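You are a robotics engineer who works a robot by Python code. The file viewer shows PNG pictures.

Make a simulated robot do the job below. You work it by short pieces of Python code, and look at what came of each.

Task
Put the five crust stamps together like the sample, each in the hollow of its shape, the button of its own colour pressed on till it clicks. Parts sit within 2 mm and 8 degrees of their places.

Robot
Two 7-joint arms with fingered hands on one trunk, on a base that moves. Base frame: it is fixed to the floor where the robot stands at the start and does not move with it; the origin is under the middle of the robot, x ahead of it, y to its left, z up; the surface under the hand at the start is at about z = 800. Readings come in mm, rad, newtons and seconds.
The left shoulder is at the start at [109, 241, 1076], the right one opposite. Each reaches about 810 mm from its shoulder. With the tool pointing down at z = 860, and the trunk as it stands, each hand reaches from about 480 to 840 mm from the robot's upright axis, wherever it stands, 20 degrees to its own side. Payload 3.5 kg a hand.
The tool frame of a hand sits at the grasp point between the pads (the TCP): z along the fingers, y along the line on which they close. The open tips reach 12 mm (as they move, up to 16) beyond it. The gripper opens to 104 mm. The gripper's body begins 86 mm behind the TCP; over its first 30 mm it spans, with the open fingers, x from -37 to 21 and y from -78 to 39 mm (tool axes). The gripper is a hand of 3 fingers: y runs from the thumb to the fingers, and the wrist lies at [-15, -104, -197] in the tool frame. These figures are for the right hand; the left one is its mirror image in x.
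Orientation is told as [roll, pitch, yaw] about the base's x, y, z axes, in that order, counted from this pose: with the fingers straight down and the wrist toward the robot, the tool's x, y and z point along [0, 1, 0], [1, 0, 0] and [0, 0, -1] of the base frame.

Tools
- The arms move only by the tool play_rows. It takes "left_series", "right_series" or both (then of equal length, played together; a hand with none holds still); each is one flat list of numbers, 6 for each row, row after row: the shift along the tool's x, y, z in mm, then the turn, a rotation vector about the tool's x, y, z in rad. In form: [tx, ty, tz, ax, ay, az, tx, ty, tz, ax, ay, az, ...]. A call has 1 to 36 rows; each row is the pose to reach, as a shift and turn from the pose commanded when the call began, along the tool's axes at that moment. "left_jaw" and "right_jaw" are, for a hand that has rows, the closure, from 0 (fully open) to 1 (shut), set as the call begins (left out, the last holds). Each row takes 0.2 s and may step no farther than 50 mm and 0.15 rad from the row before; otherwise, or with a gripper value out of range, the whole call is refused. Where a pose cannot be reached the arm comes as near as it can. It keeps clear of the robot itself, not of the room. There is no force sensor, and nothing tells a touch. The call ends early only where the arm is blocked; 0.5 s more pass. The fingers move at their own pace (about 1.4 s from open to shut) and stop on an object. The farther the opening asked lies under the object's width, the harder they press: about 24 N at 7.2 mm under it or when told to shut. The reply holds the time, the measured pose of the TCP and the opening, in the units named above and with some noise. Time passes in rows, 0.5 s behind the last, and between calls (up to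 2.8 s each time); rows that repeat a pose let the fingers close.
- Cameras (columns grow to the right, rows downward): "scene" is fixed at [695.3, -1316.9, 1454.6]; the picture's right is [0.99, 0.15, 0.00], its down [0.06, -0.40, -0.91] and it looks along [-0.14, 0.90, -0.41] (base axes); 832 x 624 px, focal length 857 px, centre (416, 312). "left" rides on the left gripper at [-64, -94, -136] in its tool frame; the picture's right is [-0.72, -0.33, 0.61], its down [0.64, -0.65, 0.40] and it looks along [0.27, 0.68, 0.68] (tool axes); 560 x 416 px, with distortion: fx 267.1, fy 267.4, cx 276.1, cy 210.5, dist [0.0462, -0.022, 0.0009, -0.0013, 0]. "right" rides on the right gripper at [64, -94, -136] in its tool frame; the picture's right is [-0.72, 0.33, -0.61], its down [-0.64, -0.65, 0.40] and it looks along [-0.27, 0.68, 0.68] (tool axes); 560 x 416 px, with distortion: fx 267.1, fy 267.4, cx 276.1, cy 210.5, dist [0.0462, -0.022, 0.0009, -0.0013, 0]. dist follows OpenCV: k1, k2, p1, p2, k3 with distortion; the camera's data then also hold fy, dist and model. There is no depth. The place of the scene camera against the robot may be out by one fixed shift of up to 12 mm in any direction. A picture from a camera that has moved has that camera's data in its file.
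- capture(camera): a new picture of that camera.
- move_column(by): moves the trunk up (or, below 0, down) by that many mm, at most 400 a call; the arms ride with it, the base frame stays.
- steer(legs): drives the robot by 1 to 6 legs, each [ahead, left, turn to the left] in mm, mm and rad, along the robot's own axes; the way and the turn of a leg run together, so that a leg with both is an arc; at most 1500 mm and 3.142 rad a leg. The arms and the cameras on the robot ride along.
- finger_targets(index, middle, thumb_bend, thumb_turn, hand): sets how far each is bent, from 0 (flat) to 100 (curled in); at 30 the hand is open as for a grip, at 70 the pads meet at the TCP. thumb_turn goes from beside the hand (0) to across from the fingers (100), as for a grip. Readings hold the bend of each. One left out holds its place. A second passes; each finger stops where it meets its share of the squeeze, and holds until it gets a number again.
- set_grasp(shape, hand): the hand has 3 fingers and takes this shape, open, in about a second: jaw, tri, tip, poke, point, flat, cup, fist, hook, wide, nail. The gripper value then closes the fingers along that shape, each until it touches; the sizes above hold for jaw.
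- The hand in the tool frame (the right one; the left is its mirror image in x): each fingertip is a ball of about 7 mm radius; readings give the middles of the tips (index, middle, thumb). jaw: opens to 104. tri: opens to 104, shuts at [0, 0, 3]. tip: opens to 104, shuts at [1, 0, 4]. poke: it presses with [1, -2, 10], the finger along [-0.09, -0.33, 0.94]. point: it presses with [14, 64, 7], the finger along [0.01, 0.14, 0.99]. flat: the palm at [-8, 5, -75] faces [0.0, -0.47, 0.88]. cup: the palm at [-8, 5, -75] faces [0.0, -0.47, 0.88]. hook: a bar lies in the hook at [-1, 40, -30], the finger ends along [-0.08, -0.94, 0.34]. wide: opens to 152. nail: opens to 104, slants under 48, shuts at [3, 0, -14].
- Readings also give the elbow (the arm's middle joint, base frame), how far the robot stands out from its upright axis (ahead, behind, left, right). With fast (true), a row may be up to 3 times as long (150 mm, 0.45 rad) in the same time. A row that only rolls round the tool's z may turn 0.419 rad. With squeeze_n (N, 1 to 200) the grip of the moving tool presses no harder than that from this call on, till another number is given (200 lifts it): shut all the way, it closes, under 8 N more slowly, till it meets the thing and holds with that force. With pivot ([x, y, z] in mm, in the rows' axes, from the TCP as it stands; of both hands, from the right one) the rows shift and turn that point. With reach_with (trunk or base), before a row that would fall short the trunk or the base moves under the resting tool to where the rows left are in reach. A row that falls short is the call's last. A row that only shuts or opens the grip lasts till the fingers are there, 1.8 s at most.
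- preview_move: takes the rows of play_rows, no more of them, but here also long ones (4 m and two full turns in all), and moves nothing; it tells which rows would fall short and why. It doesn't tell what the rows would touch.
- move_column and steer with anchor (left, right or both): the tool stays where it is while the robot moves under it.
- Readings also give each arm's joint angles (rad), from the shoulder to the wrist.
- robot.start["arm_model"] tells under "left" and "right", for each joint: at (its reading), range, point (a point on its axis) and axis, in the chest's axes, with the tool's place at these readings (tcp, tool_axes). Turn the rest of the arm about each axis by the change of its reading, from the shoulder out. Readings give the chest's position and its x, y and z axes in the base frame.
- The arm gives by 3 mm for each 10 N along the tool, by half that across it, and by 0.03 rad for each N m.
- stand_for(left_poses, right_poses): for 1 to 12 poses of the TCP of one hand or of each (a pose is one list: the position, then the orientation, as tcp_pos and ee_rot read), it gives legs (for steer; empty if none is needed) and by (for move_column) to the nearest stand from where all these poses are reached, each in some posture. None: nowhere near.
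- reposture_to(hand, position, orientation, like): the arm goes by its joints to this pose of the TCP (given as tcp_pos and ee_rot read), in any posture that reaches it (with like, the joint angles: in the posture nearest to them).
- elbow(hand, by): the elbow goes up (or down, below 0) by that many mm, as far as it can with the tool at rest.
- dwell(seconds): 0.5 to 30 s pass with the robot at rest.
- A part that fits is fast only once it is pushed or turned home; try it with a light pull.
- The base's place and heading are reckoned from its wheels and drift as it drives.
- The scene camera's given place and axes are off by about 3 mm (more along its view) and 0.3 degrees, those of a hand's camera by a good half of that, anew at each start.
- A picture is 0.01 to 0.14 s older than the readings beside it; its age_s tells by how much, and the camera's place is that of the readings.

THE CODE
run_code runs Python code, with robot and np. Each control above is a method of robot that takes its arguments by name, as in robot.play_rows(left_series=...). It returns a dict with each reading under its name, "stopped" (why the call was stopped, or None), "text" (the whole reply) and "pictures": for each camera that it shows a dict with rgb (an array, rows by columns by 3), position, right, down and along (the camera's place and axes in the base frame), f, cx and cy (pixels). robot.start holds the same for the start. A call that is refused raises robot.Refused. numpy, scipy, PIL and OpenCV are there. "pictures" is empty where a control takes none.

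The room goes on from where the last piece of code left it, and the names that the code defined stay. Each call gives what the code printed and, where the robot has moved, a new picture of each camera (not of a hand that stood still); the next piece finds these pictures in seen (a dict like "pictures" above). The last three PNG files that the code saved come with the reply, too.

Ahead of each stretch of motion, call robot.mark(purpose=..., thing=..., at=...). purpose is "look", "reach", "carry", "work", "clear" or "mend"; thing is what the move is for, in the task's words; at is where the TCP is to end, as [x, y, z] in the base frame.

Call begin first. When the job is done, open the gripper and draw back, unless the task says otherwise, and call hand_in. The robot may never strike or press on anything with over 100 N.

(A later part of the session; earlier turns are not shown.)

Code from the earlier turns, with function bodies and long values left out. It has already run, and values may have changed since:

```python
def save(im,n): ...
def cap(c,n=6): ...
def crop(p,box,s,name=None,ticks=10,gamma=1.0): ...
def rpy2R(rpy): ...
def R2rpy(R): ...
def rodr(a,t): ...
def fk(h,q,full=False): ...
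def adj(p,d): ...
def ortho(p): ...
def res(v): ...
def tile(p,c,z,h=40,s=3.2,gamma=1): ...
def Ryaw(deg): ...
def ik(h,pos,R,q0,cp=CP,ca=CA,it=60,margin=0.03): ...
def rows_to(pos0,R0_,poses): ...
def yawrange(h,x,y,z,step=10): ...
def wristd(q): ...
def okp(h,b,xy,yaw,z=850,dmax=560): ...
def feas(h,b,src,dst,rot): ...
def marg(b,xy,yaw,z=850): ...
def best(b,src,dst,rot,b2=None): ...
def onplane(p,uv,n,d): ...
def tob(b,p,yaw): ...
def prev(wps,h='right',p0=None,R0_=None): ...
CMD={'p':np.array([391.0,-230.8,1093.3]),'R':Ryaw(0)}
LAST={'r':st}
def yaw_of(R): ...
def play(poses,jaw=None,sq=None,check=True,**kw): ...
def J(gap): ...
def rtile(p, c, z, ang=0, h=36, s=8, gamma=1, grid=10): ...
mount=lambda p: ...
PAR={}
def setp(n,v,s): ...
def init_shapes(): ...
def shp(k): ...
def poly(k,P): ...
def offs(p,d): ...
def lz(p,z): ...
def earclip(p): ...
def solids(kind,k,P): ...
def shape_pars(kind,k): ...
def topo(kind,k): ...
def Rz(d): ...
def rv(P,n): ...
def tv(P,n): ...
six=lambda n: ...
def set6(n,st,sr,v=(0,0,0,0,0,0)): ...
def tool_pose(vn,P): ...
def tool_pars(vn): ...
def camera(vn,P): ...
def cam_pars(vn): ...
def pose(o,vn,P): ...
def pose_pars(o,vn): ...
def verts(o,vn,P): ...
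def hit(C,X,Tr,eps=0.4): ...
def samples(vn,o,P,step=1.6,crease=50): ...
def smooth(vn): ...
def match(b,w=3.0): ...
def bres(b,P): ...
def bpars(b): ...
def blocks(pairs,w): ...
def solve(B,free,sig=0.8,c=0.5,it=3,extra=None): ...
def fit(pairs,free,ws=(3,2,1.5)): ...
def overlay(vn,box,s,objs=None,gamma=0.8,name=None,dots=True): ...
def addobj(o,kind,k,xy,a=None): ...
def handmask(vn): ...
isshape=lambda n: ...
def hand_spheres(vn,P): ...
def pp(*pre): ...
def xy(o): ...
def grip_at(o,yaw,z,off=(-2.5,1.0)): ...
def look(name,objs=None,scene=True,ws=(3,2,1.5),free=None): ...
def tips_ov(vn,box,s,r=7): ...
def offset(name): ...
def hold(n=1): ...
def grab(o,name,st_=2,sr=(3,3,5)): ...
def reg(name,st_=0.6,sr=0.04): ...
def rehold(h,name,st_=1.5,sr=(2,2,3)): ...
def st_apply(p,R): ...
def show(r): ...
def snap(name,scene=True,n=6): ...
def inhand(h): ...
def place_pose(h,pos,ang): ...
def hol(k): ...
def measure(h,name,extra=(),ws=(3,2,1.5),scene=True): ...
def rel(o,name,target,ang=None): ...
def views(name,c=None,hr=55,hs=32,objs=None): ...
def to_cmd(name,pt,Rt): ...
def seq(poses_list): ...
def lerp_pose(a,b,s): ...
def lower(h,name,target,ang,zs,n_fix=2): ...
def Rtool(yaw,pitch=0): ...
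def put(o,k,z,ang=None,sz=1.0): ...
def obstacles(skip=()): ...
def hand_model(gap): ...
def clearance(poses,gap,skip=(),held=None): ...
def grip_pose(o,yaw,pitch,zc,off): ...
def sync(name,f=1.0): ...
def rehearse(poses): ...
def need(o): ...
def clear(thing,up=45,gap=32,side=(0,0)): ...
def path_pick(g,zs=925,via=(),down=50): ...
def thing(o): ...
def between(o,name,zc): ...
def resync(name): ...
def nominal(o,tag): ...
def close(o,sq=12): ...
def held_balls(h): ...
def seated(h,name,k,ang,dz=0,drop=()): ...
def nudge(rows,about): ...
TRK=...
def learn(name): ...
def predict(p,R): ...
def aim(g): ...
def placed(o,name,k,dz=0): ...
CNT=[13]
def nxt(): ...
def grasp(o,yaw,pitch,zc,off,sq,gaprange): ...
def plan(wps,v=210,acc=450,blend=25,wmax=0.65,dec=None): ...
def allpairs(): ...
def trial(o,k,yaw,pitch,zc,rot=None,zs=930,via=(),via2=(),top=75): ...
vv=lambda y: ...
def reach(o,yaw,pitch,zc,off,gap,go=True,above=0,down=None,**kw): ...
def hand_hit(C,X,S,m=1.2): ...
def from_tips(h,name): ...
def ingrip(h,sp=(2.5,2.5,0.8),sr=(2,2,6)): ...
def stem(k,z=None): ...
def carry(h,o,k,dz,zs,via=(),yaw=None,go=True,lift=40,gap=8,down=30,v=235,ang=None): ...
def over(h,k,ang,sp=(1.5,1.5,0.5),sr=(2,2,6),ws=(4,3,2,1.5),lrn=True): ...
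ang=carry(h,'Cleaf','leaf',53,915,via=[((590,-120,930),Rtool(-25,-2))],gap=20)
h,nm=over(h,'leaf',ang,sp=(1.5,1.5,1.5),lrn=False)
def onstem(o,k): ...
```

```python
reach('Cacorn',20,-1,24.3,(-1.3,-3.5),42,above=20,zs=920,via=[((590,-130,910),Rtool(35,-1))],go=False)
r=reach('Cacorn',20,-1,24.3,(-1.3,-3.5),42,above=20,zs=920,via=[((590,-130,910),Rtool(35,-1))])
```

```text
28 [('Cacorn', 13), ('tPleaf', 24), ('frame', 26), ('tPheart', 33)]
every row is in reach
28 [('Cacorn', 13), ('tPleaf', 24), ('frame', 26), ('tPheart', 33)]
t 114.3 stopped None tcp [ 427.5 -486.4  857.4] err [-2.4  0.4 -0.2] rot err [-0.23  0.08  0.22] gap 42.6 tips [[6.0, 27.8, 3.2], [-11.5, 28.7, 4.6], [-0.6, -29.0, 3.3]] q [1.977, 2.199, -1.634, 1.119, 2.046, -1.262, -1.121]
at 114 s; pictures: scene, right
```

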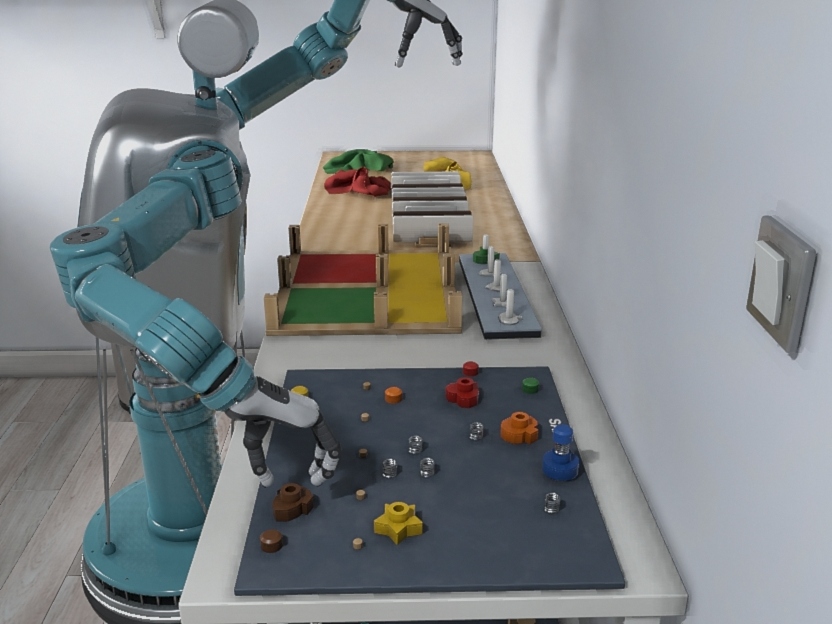

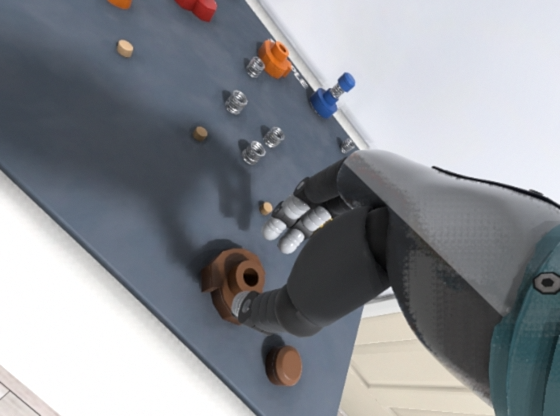

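```python
h=grasp('Cacorn',20,-1,24.3,(-1.3,-3.5),6,(14,27))
h=ingrip(h);learn(str(CNT[0]))
ang=carry(h,'Cacorn','acorn',51,915,via=[((600,-130,930),Rtool(-5,-1))],gap=20,go=False)
```

```text
fit 0.28 tool [ 426.5 -485.9  858.5] minus cmd [-3.5  0.9  0.9] rpy [-0.19 -1.04 20.23]
{'v37:x': -0.85, 'v37:y': -0.28, 'v37:z': 0.4, 'v37:rx': 0.01, 'v37:ry': -0.01, 'v37:rz': 0.01}
offset [-3.5  0.9  0.9] predicted [-4.  -0.9  0.8]
moved [0.   0.01]
{'Cacorn:x': 423.18, 'Cacorn:y': -490.14, 'Cacorn:a': 65.89}
t 115.4 stopped None tcp [ 425.6 -487.8  837.7] err [-3.8  0.8  0.3] rot err [-0.23  0.08  0.22] gap 42.6 tips [[6.0, 27.8, 3.2], [-11.5, 28.7, 4.6], [-0.6, -29.0, 3.3]] q [2.021, 2.197, -1.7, 1.096, 2.049, -1.236, -1.157]
t 116.6 stopped None tcp [ 425.6 -487.9  838.9] err [-3.8  0.7  1.5] rot err [-0.23  0.08  0.22] gap 28.6 tips [[6.2, 21.5, 4.6], [-11.6, 21.2, 3.4], [1.0, -24.0, 2.5]] q [2.019, 2.197, -1.698, 1.096, 2.047, -1.236, -1.155]
Traceback (most recent call last):
  File "code78", line 1, in <module>
    h=grasp('Cacorn',20,-1,24.3,(-1.3,-3.5),6,(14,27))
  File "code51", line 12, in grasp
    assert gaprange[0]<r['right_finger_gap']<gaprange[1];return h
           ^^^^^^^^^^^^^^^^^^^^^^^^^^^^^^^^^^^^^^^^^^^^^
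AssertionError
at 117 s; pictures: scene, right
```

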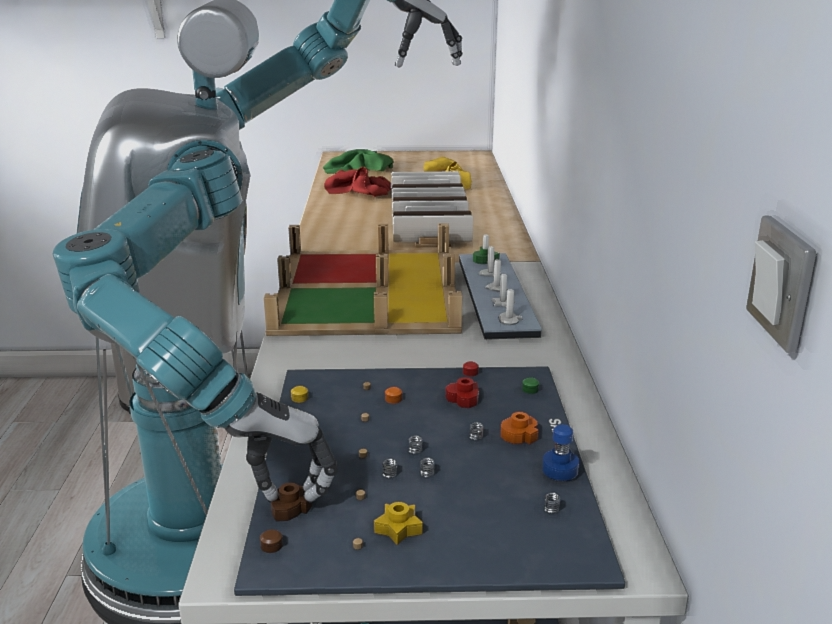

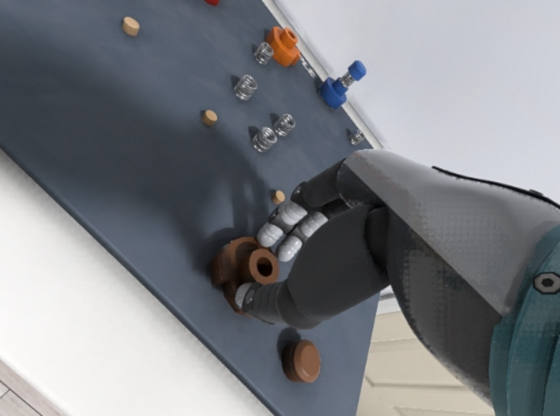

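```python
h='hCacorn0';name=nxt();look(name);h=rehold(h,name,(2.5,2.5,1.0),(2,2,6));measure(h,name,ws=(5,4,3,2,1.5));views(name,tool_pose('R'+name,PAR)[0]+[0,0,-8],hs=40)
rel(h,name,np.r_[xy('Cacorn'),PAR['zmat']],PAR['Cacorn:a']);print(LAST['r']['right_bend'])
```

```text
fit 0.39 tool [ 425.5 -487.8  838.5] minus cmd [-3.9  0.8  1. ] rpy [-0.21 -1.04 20.22]
{'v38:x': -0.85, 'v38:y': -0.8, 'v38:z': -0.97, 'v38:rx': -0.05, 'v38:ry': 0.03, 'v38:rz': 0.03}
{'hCacorn38:x': -5.11, 'hCacorn38:y': 0.18, 'hCacorn38:z': -27.8, 'hCacorn38:rx': -0.08, 'hCacorn38:ry': 1.27, 'hCacorn38:rz': 49.13}
fit 0.3 sd [0.2, 0.2, 0.19, 0.43, 0.39, 0.82]
hCacorn38 off [-2.01  0.81 -0.14] lean xy deg [0.12 0.35] turn 3.45
[59.0, 59.0, 59.0, 100.0]
at 117 s; pictures: a.png
```

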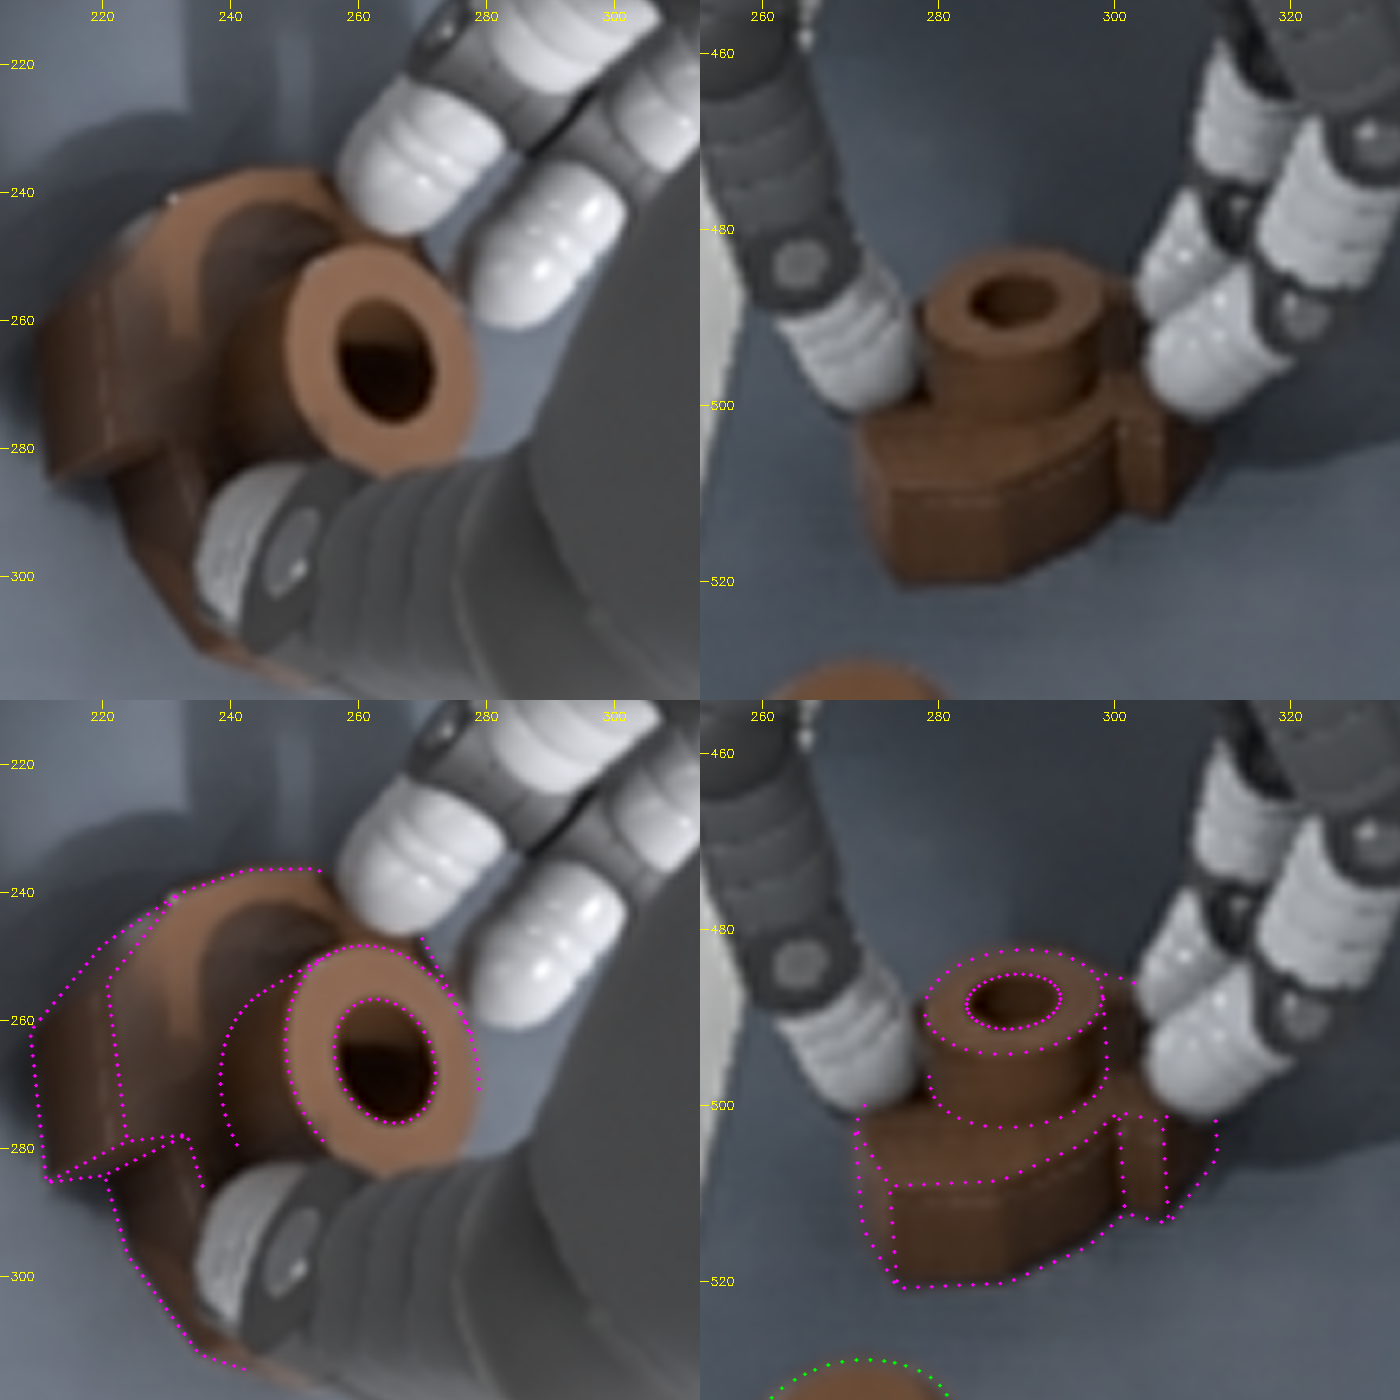

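```python
robot.mark(purpose='mend',thing='acorn cutter',at=(CMD['p']+[0,0,1.3]).round(1).tolist())
q=(CMD['p']+[0,0,1.3],CMD['R']);r=play([q,q,q,q],jaw=1,sq=8)
PAR[h+':z']-=1.0
h=ingrip(h);learn(str(CNT[0]))
```

```text
t 117.9 stopped None tcp [ 425.3 -488.5  838.5] err [-4.2  0.1 -0.2] rot err [-0.23  0.08  0.22] gap 24.7 tips [[5.6, 17.4, 2.3], [-11.0, 16.6, 2.9], [0.2, -17.3, 1.6]] q [2.018, 2.199, -1.695, 1.098, 2.047, -1.237, -1.154]
fit 0.37 tool [ 425.3 -487.6  839.8] minus cmd [-4.2  1.1  1. ] rpy [-0.26 -0.97 20.16]
{'v39:x': -0.21, 'v39:y': -0.42, 'v39:z': -1.33, 'v39:rx': -0.02, 'v39:ry': -0.0, 'v39:rz': 0.02}
axis from tips [-1.8  0.9]
{'hCacorn39:x': -0.41, 'hCacorn39:y': -1.57, 'hCacorn39:z': -29.07, 'hCacorn39:rx': 0.28, 'hCacorn39:ry': 1.26, 'hCacorn39:rz': 60.39}
fit 0.31 sd [0.18, 0.24, 0.2, 0.5, 0.46, 0.56]
offset [-4.2  1.   1. ] predicted [-3.7 -0.   0.9]
at 118 s; pictures: scene, right, a.png
```

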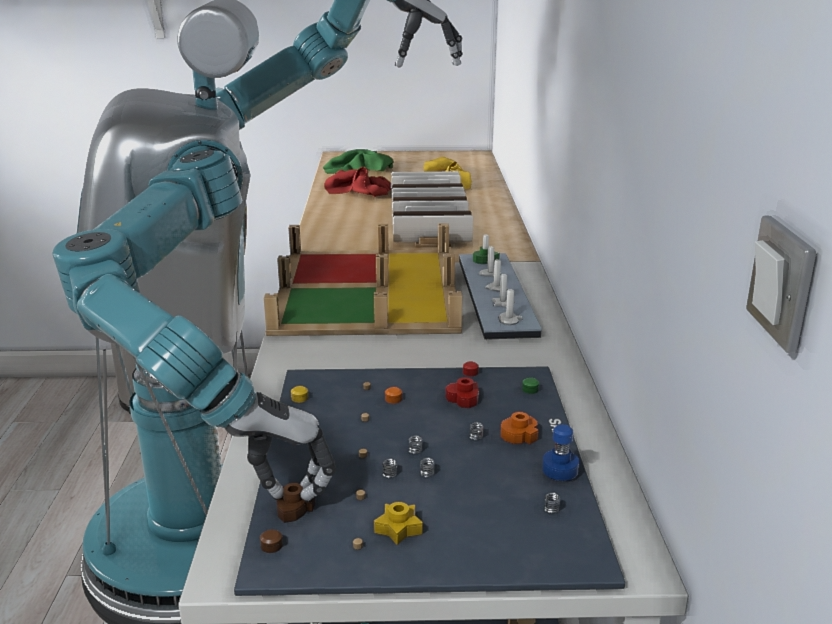

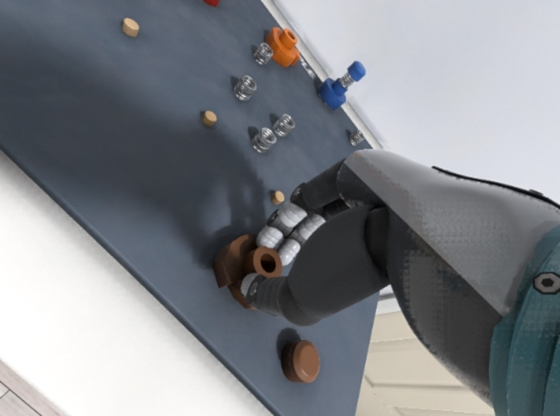

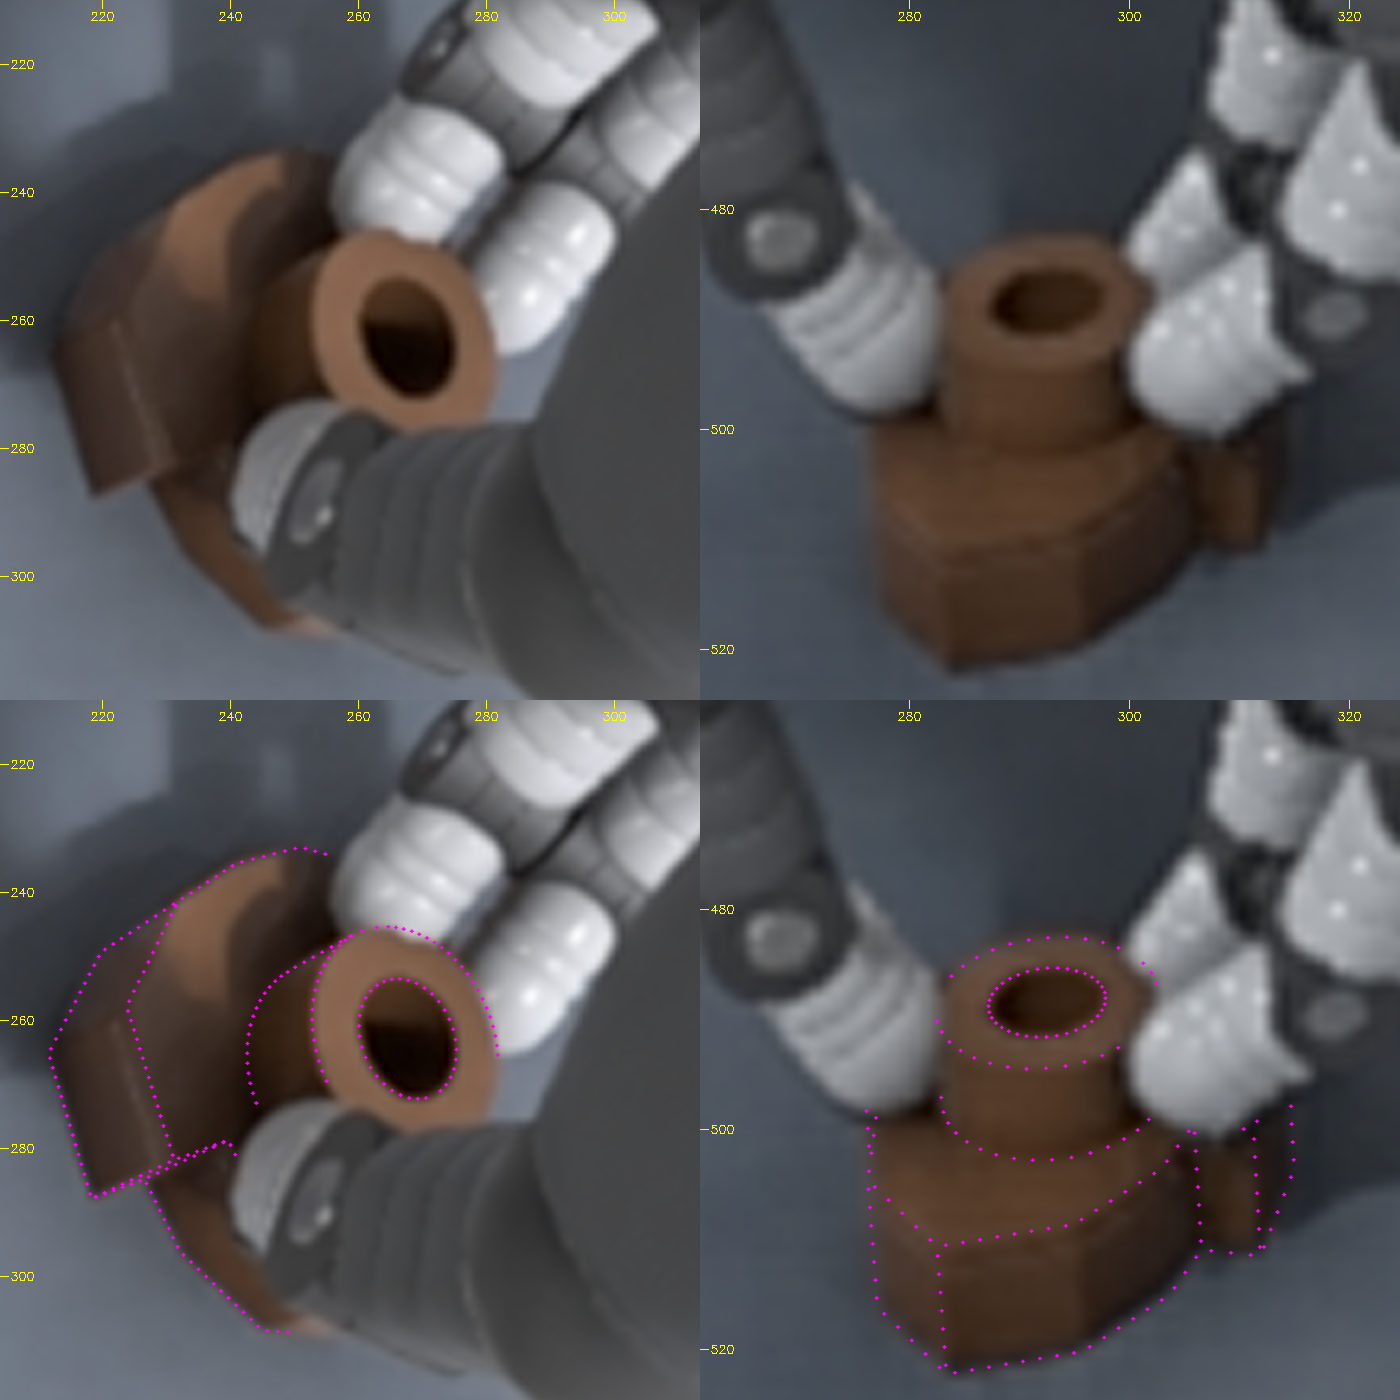

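```python
ang=carry(h,'Cacorn','acorn',51,915,via=[((600,-130,930),Rtool(-10,-1))],gap=22,go=False)
for extra in (0,-6,-12):
    g1=place_pose(h,stem('acorn')+[0,0,80],ang+extra);g2=place_pose(h,stem('acorn'),ang+extra)
    print(extra,rehearse([(CMD['p']+[0,0,80],CMD['R']),((600,-130,930),Rtool(-10,-1)),aim(g1),aim(g2)]))
print(clearance([place_pose(h,stem('acorn')+[0,0,z],ang) for z in (200,100,50,0)],42,skip=('tPacorn',)))
```

```text
27 place yaw -48 [('frame', 23), ('tPheart', 28), ('tPstar', 29), ('Bacorn', 29)]
every row is in reach
0 every row is in reach
-6 every row is in reach
-12 every row is in reach
[('tCleaf', 14), ('tPheart', 14), ('tPleaf', 24), ('frame', 36)]
at 118 s; pictures: scene
```

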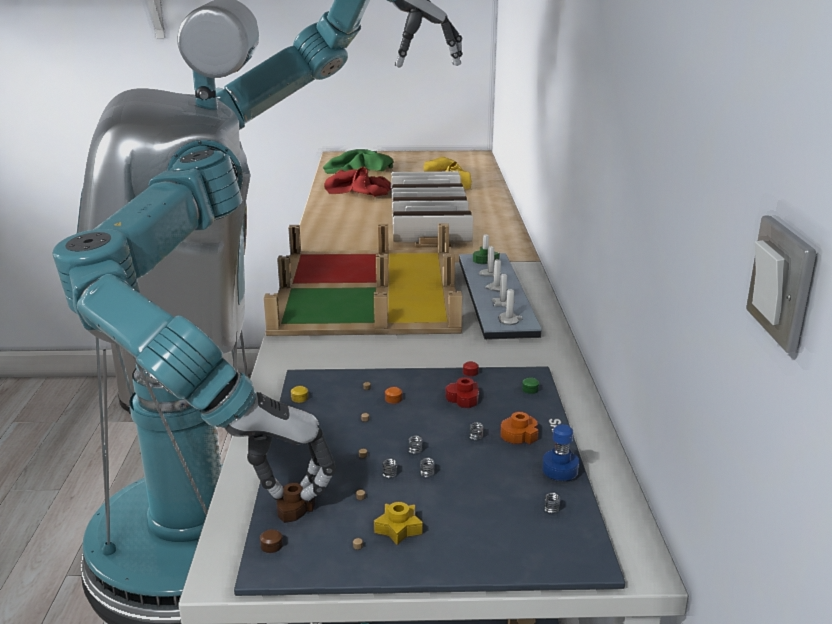

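```python
ang=carry(h,'Cacorn','acorn',52,915,via=[((600,-130,930),Rtool(-10,-1))],gap=22)
h,nm=over(h,'acorn',ang)
```

```text
27 place yaw -48 [('frame', 23), ('tPheart', 29), ('Bacorn', 29), ('tPstar', 30)]
t 123.7 stopped None tcp [609.1 300.7 899.5] err [-1.8 -2.3  0.5] rot err [-0.14  0.13  0.29] gap 17.9 tips [[6.1, 14.6, 4.1], [-10.6, 14.9, 4.4], [-0.9, -15.4, 2.3]] q [1.941, -0.035, -1.77, 0.908, 1.229, -1.859, 2.096]
{'hCacorn40:x': -1.05, 'hCacorn40:y': -2.87, 'hCacorn40:z': -29.55, 'hCacorn40:rx': 0.13, 'hCacorn40:ry': 0.76, 'hCacorn40:rz': 67.45}
fit 0.34 sd [0.21, 0.19, 0.3, 0.47, 0.51, 0.47]
hCacorn40 off [-0.34 -2.45 51.96] lean xy deg [-0.13  0.87] turn 7.43
offset [-1.5 -2.3  0.9] predicted [-2.6 -0.4  0.4]
at 124 s; pictures: scene, right, a.png
```

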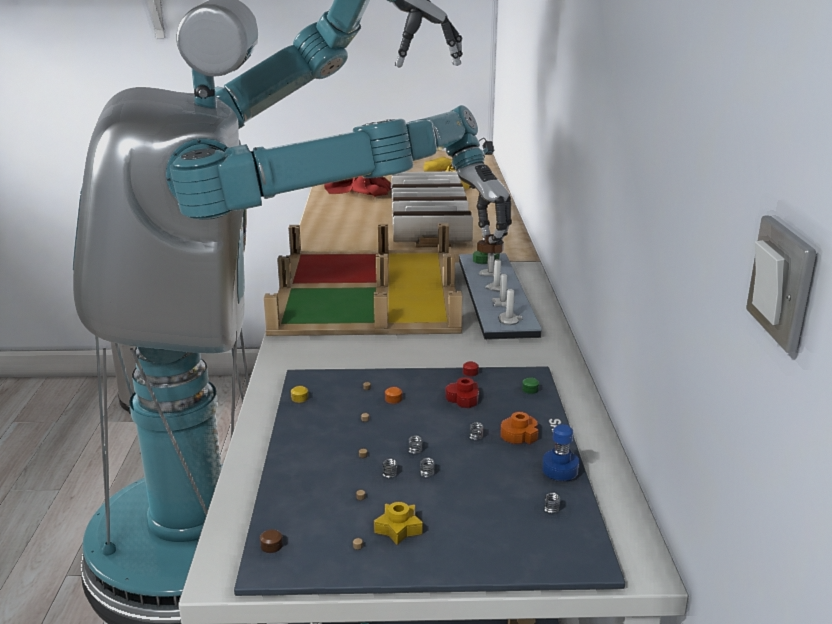

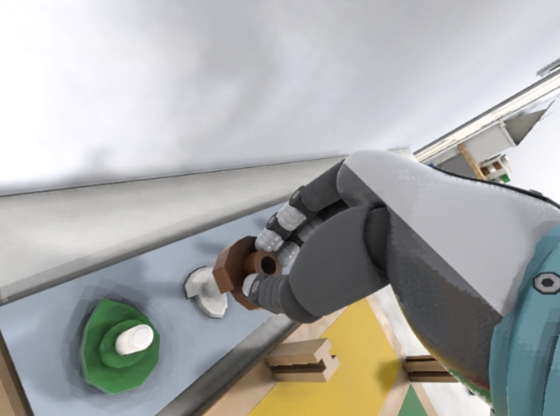

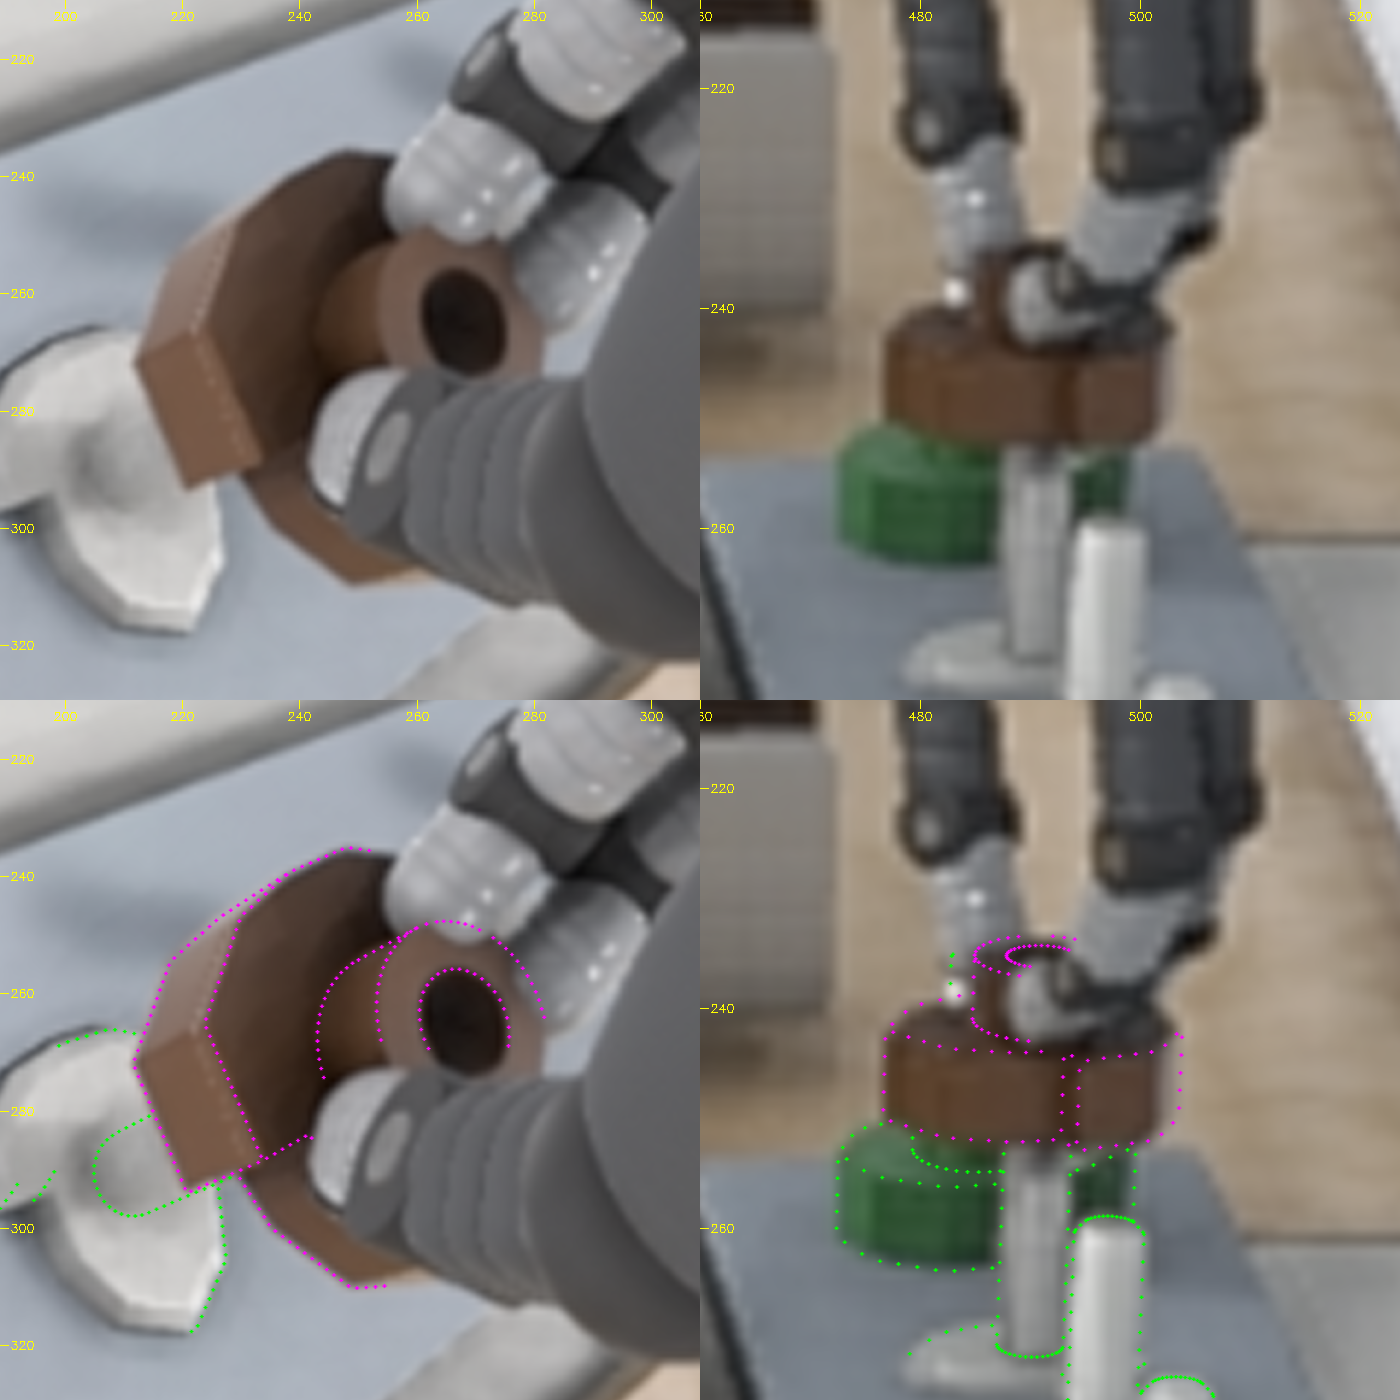

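```python
r=play(lower(h,nm,stem('acorn'),ang,[50,47,45],n_fix=3),sq=6)
h,nm=over(h,'acorn',ang)
```

```text
t 124.7 stopped None tcp [607.8 305.8 891.9] err [-3.6  1.2 -0.2] rot err [-0.08  0.24  0.05] gap 19.0 tips [[6.1, 14.6, 4.1], [-10.6, 14.9, 4.4], [-0.4, -16.0, 2.1]] q [1.909, -0.11, -1.756, 0.744, 1.237, -1.887, 2.14]
{'hCacorn41:x': -1.16, 'hCacorn41:y': -2.4, 'hCacorn41:z': -29.95, 'hCacorn41:rx': 0.37, 'hCacorn41:ry': 1.81, 'hCacorn41:rz': 65.87}
fit 0.35 sd [0.2, 0.18, 0.29, 0.43, 0.47, 0.45]
hCacorn41 off [-1.17  2.52 45.42] lean xy deg [ 0.57 -1.14] turn -1.84
offset [-2.9 -0.2  1.7] predicted [-1.9 -1.7  0.6]
at 125 s; pictures: scene, right, a.png
```

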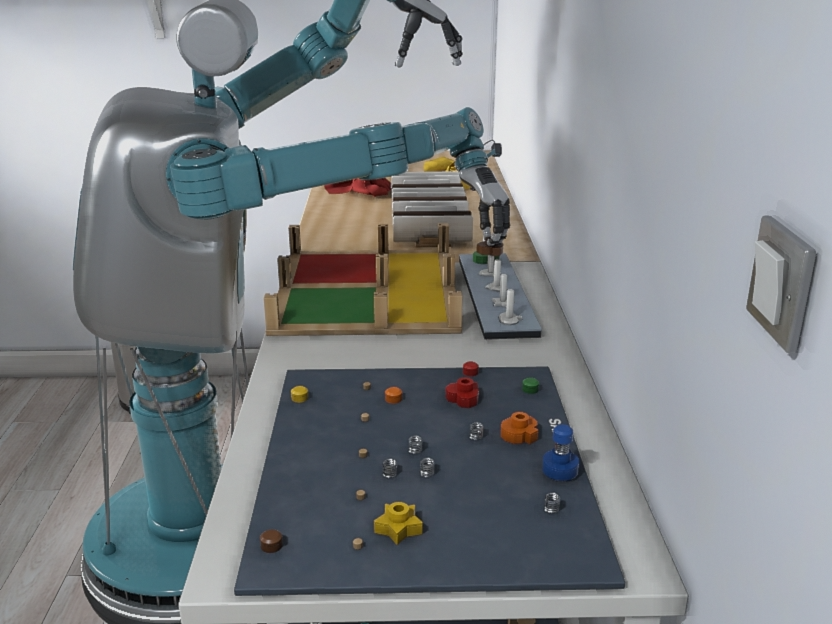

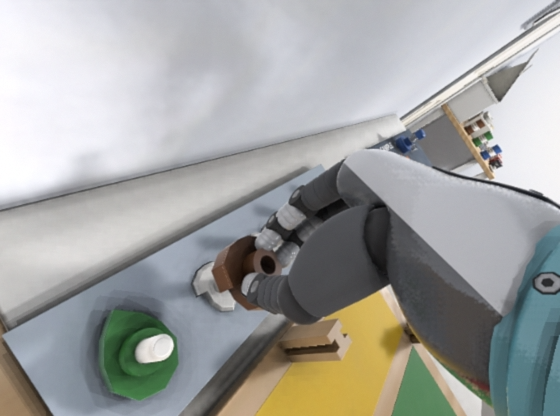

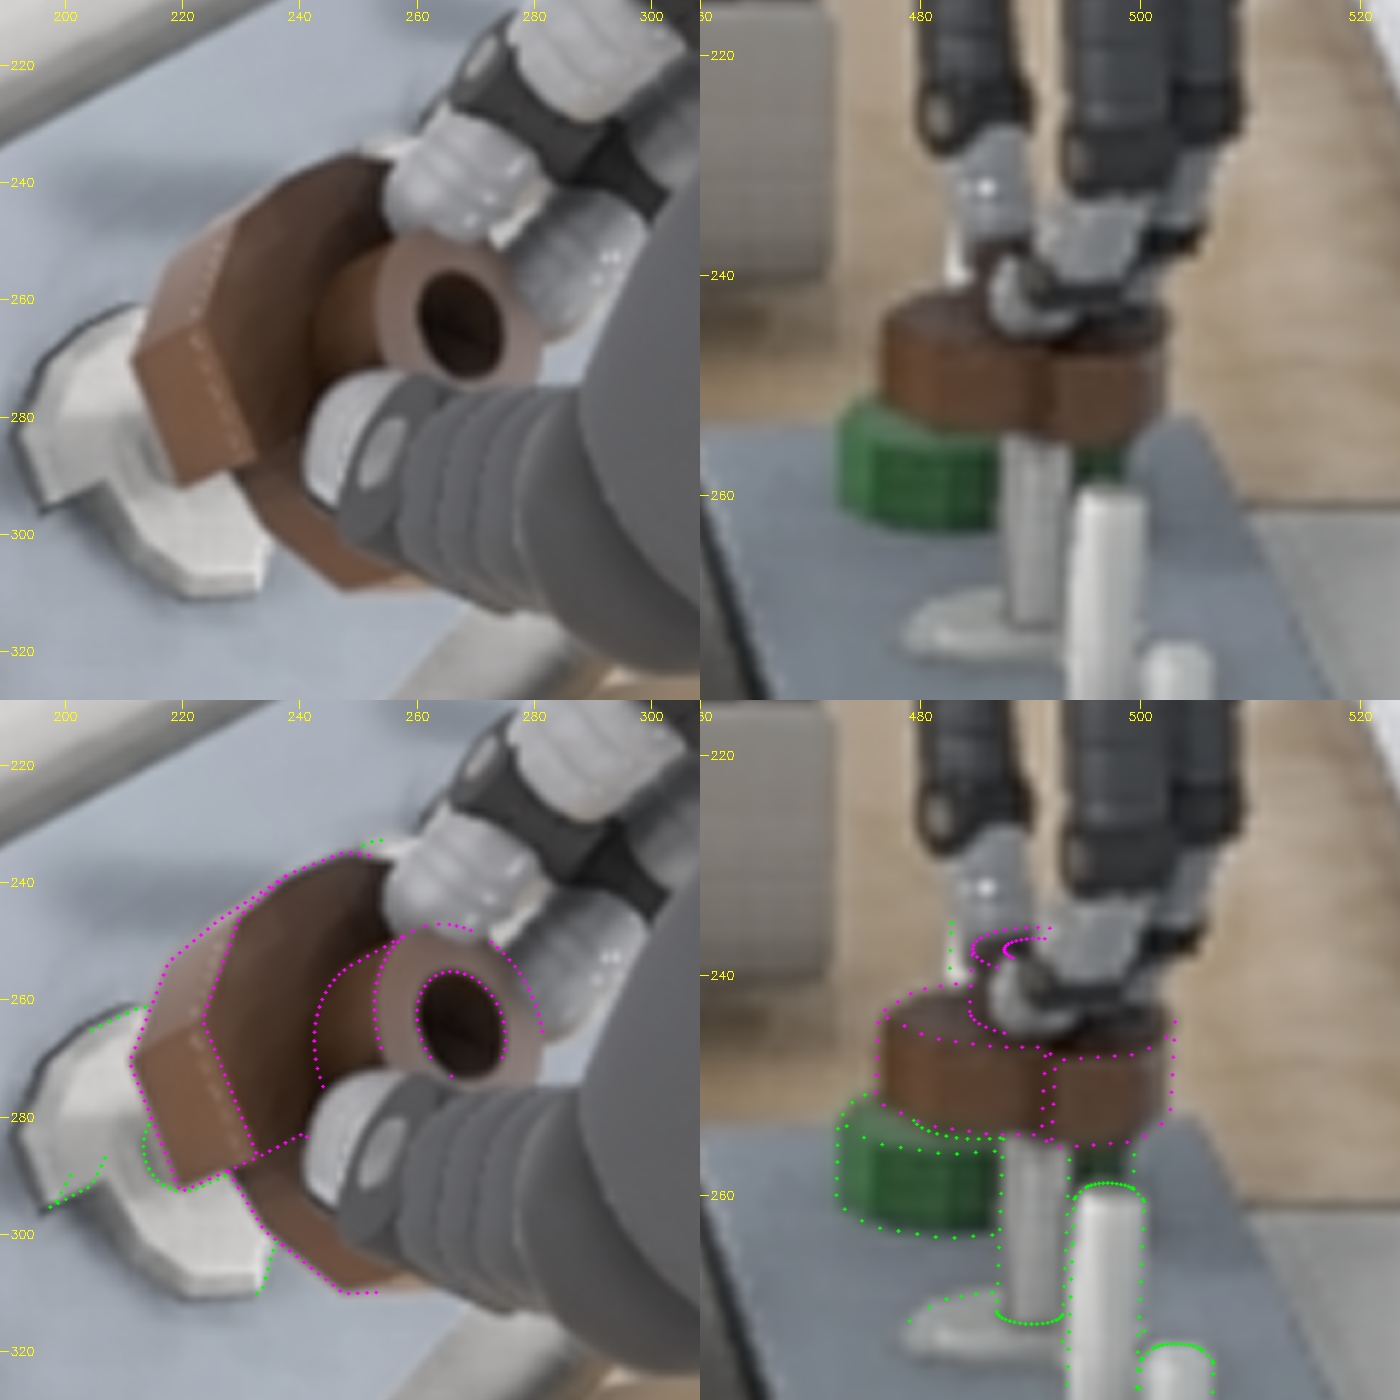

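```python
TRK.pop(-2)
r=play(lower(h,nm,stem('acorn'),ang,[45.2,44.8,44,42.5,40.5,38,35],n_fix=2))
h,nm=over(h,'acorn',ang,sp=(1.5,1.5,1.5),lrn=False)
```

```text
t 126.5 stopped None tcp [609.7 302.6 881.9] err [-2.6 -0.2  0.2] rot err [-0.12  0.21 -0.13] gap 18.6 tips [[6.1, 14.6, 4.1], [-10.6, 14.9, 4.4], [0.0, -15.4, 3.5]] q [1.89, -0.099, -1.77, 0.773, 1.215, -1.874, 2.138]
{'hCacorn42:x': -0.93, 'hCacorn42:y': -2.51, 'hCacorn42:z': -30.03, 'hCacorn42:rx': 0.05, 'hCacorn42:ry': 0.81, 'hCacorn42:rz': 66.16}
fit 0.33 sd [0.23, 0.19, 0.38, 0.44, 0.51, 0.46]
hCacorn42 off [ 0.34 -1.41 33.69] lean xy deg [-0.34  1.06] turn 0.02
offset [-2.6 -1.3  0.4]
at 127 s; pictures: scene, right, a.png
```

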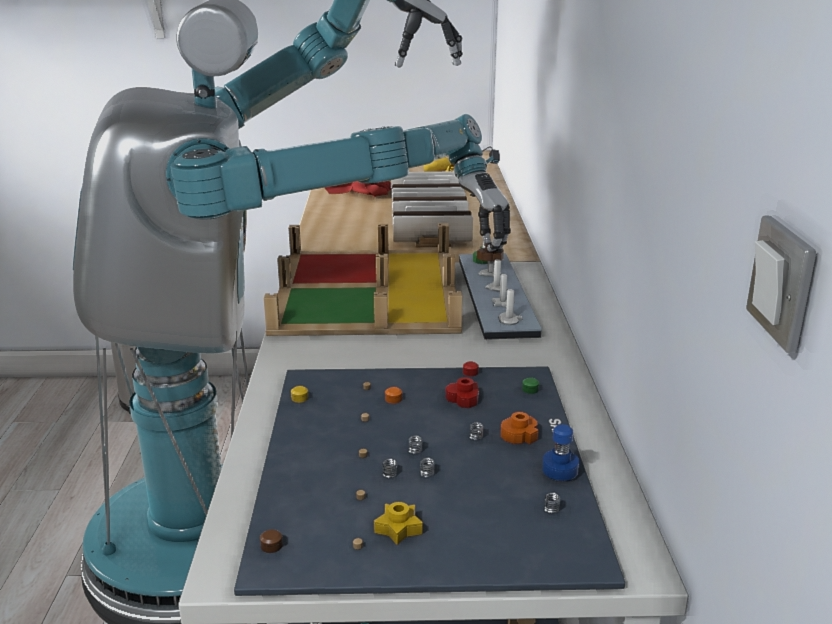

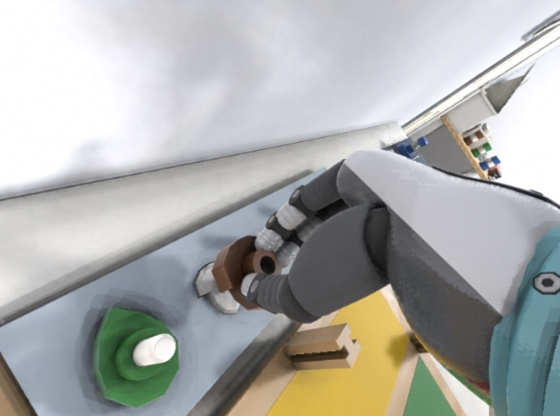

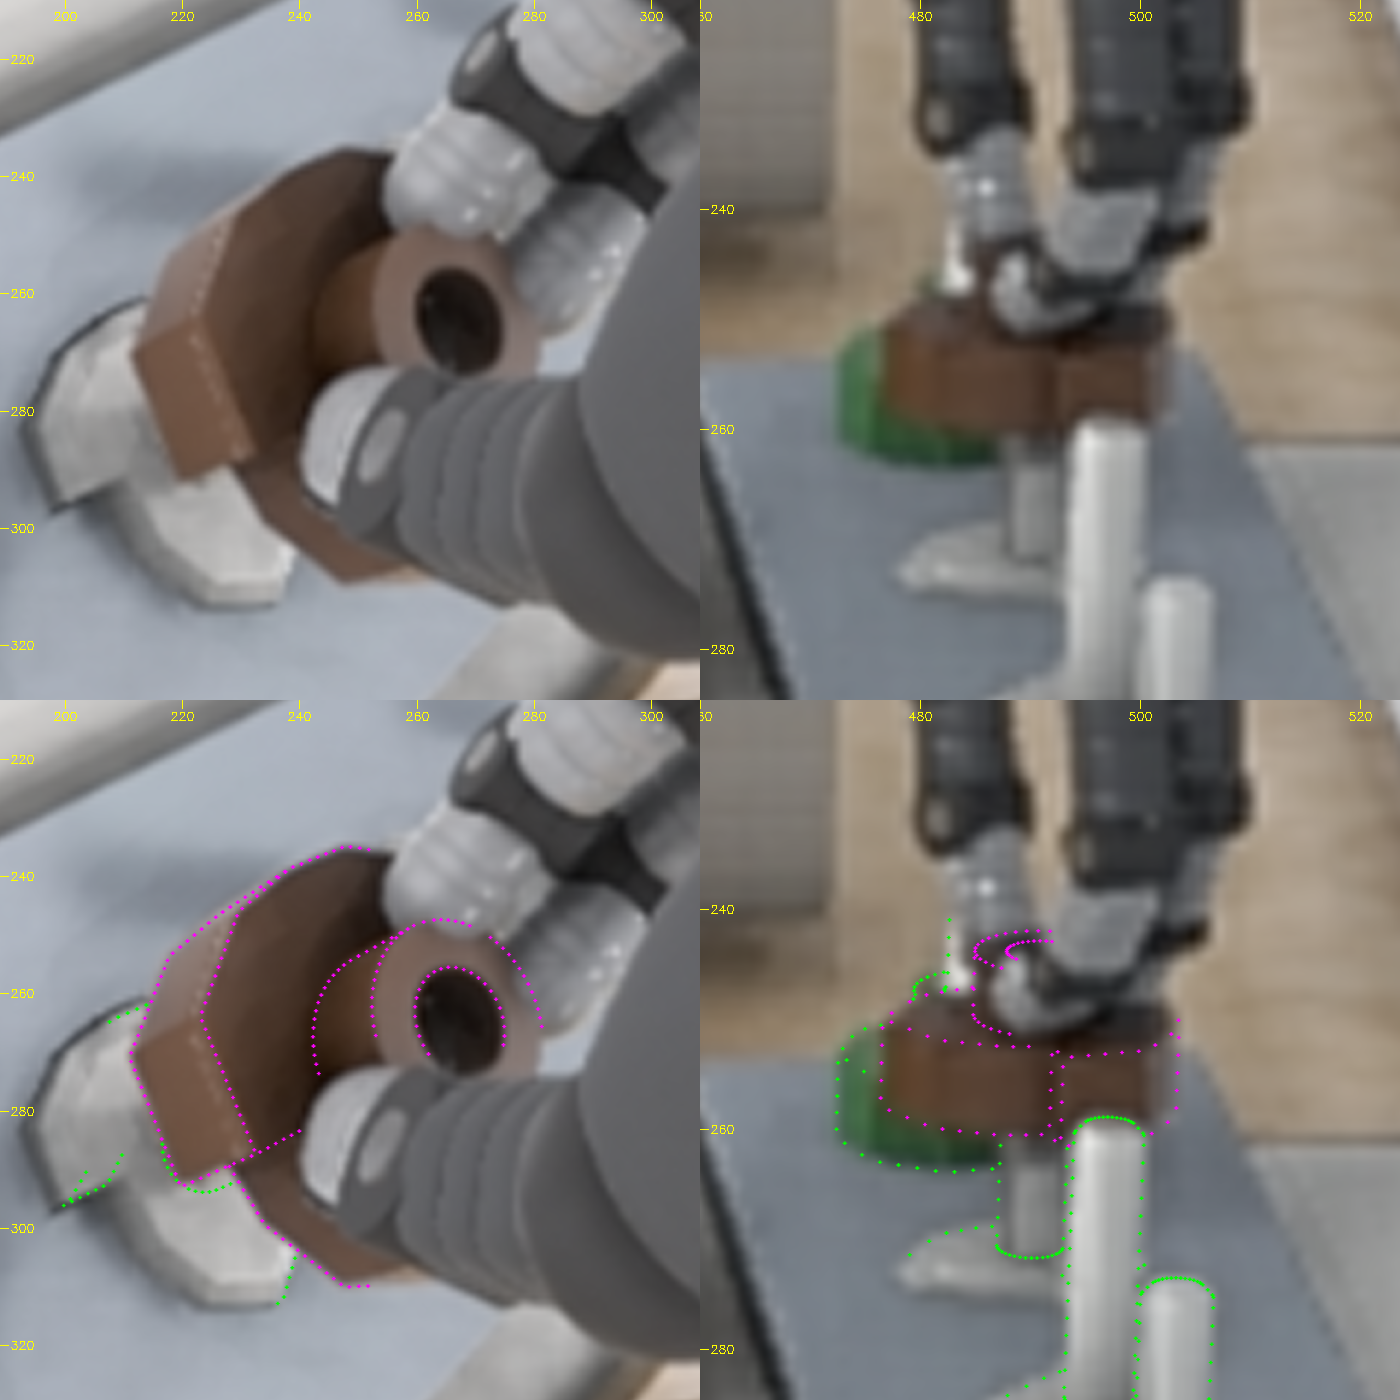

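```python
r=play(lower(h,nm,stem('acorn')+[0.1,-0.4,0],ang,[30,23,15,9,5.5,3,1,-0.5],n_fix=3))
h,nm=over(h,'acorn',ang,sp=(1.5,1.5,1.5),lrn=False)
```

```text
t 128.3 stopped None tcp [609.6 303.5 848.8] err [-2.6  0.3  1.3] rot err [-0.17  0.03 -0.23] gap 16.2 tips [[6.1, 14.6, 4.1], [-10.6, 14.9, 4.4], [-0.8, -17.2, 2.5]] q [1.836, -0.086, -1.752, 0.792, 1.173, -1.843, 2.173]
{'hCacorn43:x': -0.91, 'hCacorn43:y': -3.68, 'hCacorn43:z': -30.53, 'hCacorn43:rx': -1.84, 'hCacorn43:ry': 0.58, 'hCacorn43:rz': 68.78}
fit 0.44 sd [0.32, 0.3, 0.43, 0.77, 0.83, 0.75]
hCacorn43 off [-0.11 -0.73  0.53] lean xy deg [1.18 1.29] turn 2.5
offset [-2.  -0.9  2. ]
at 128 s; pictures: scene, right, a.png
```

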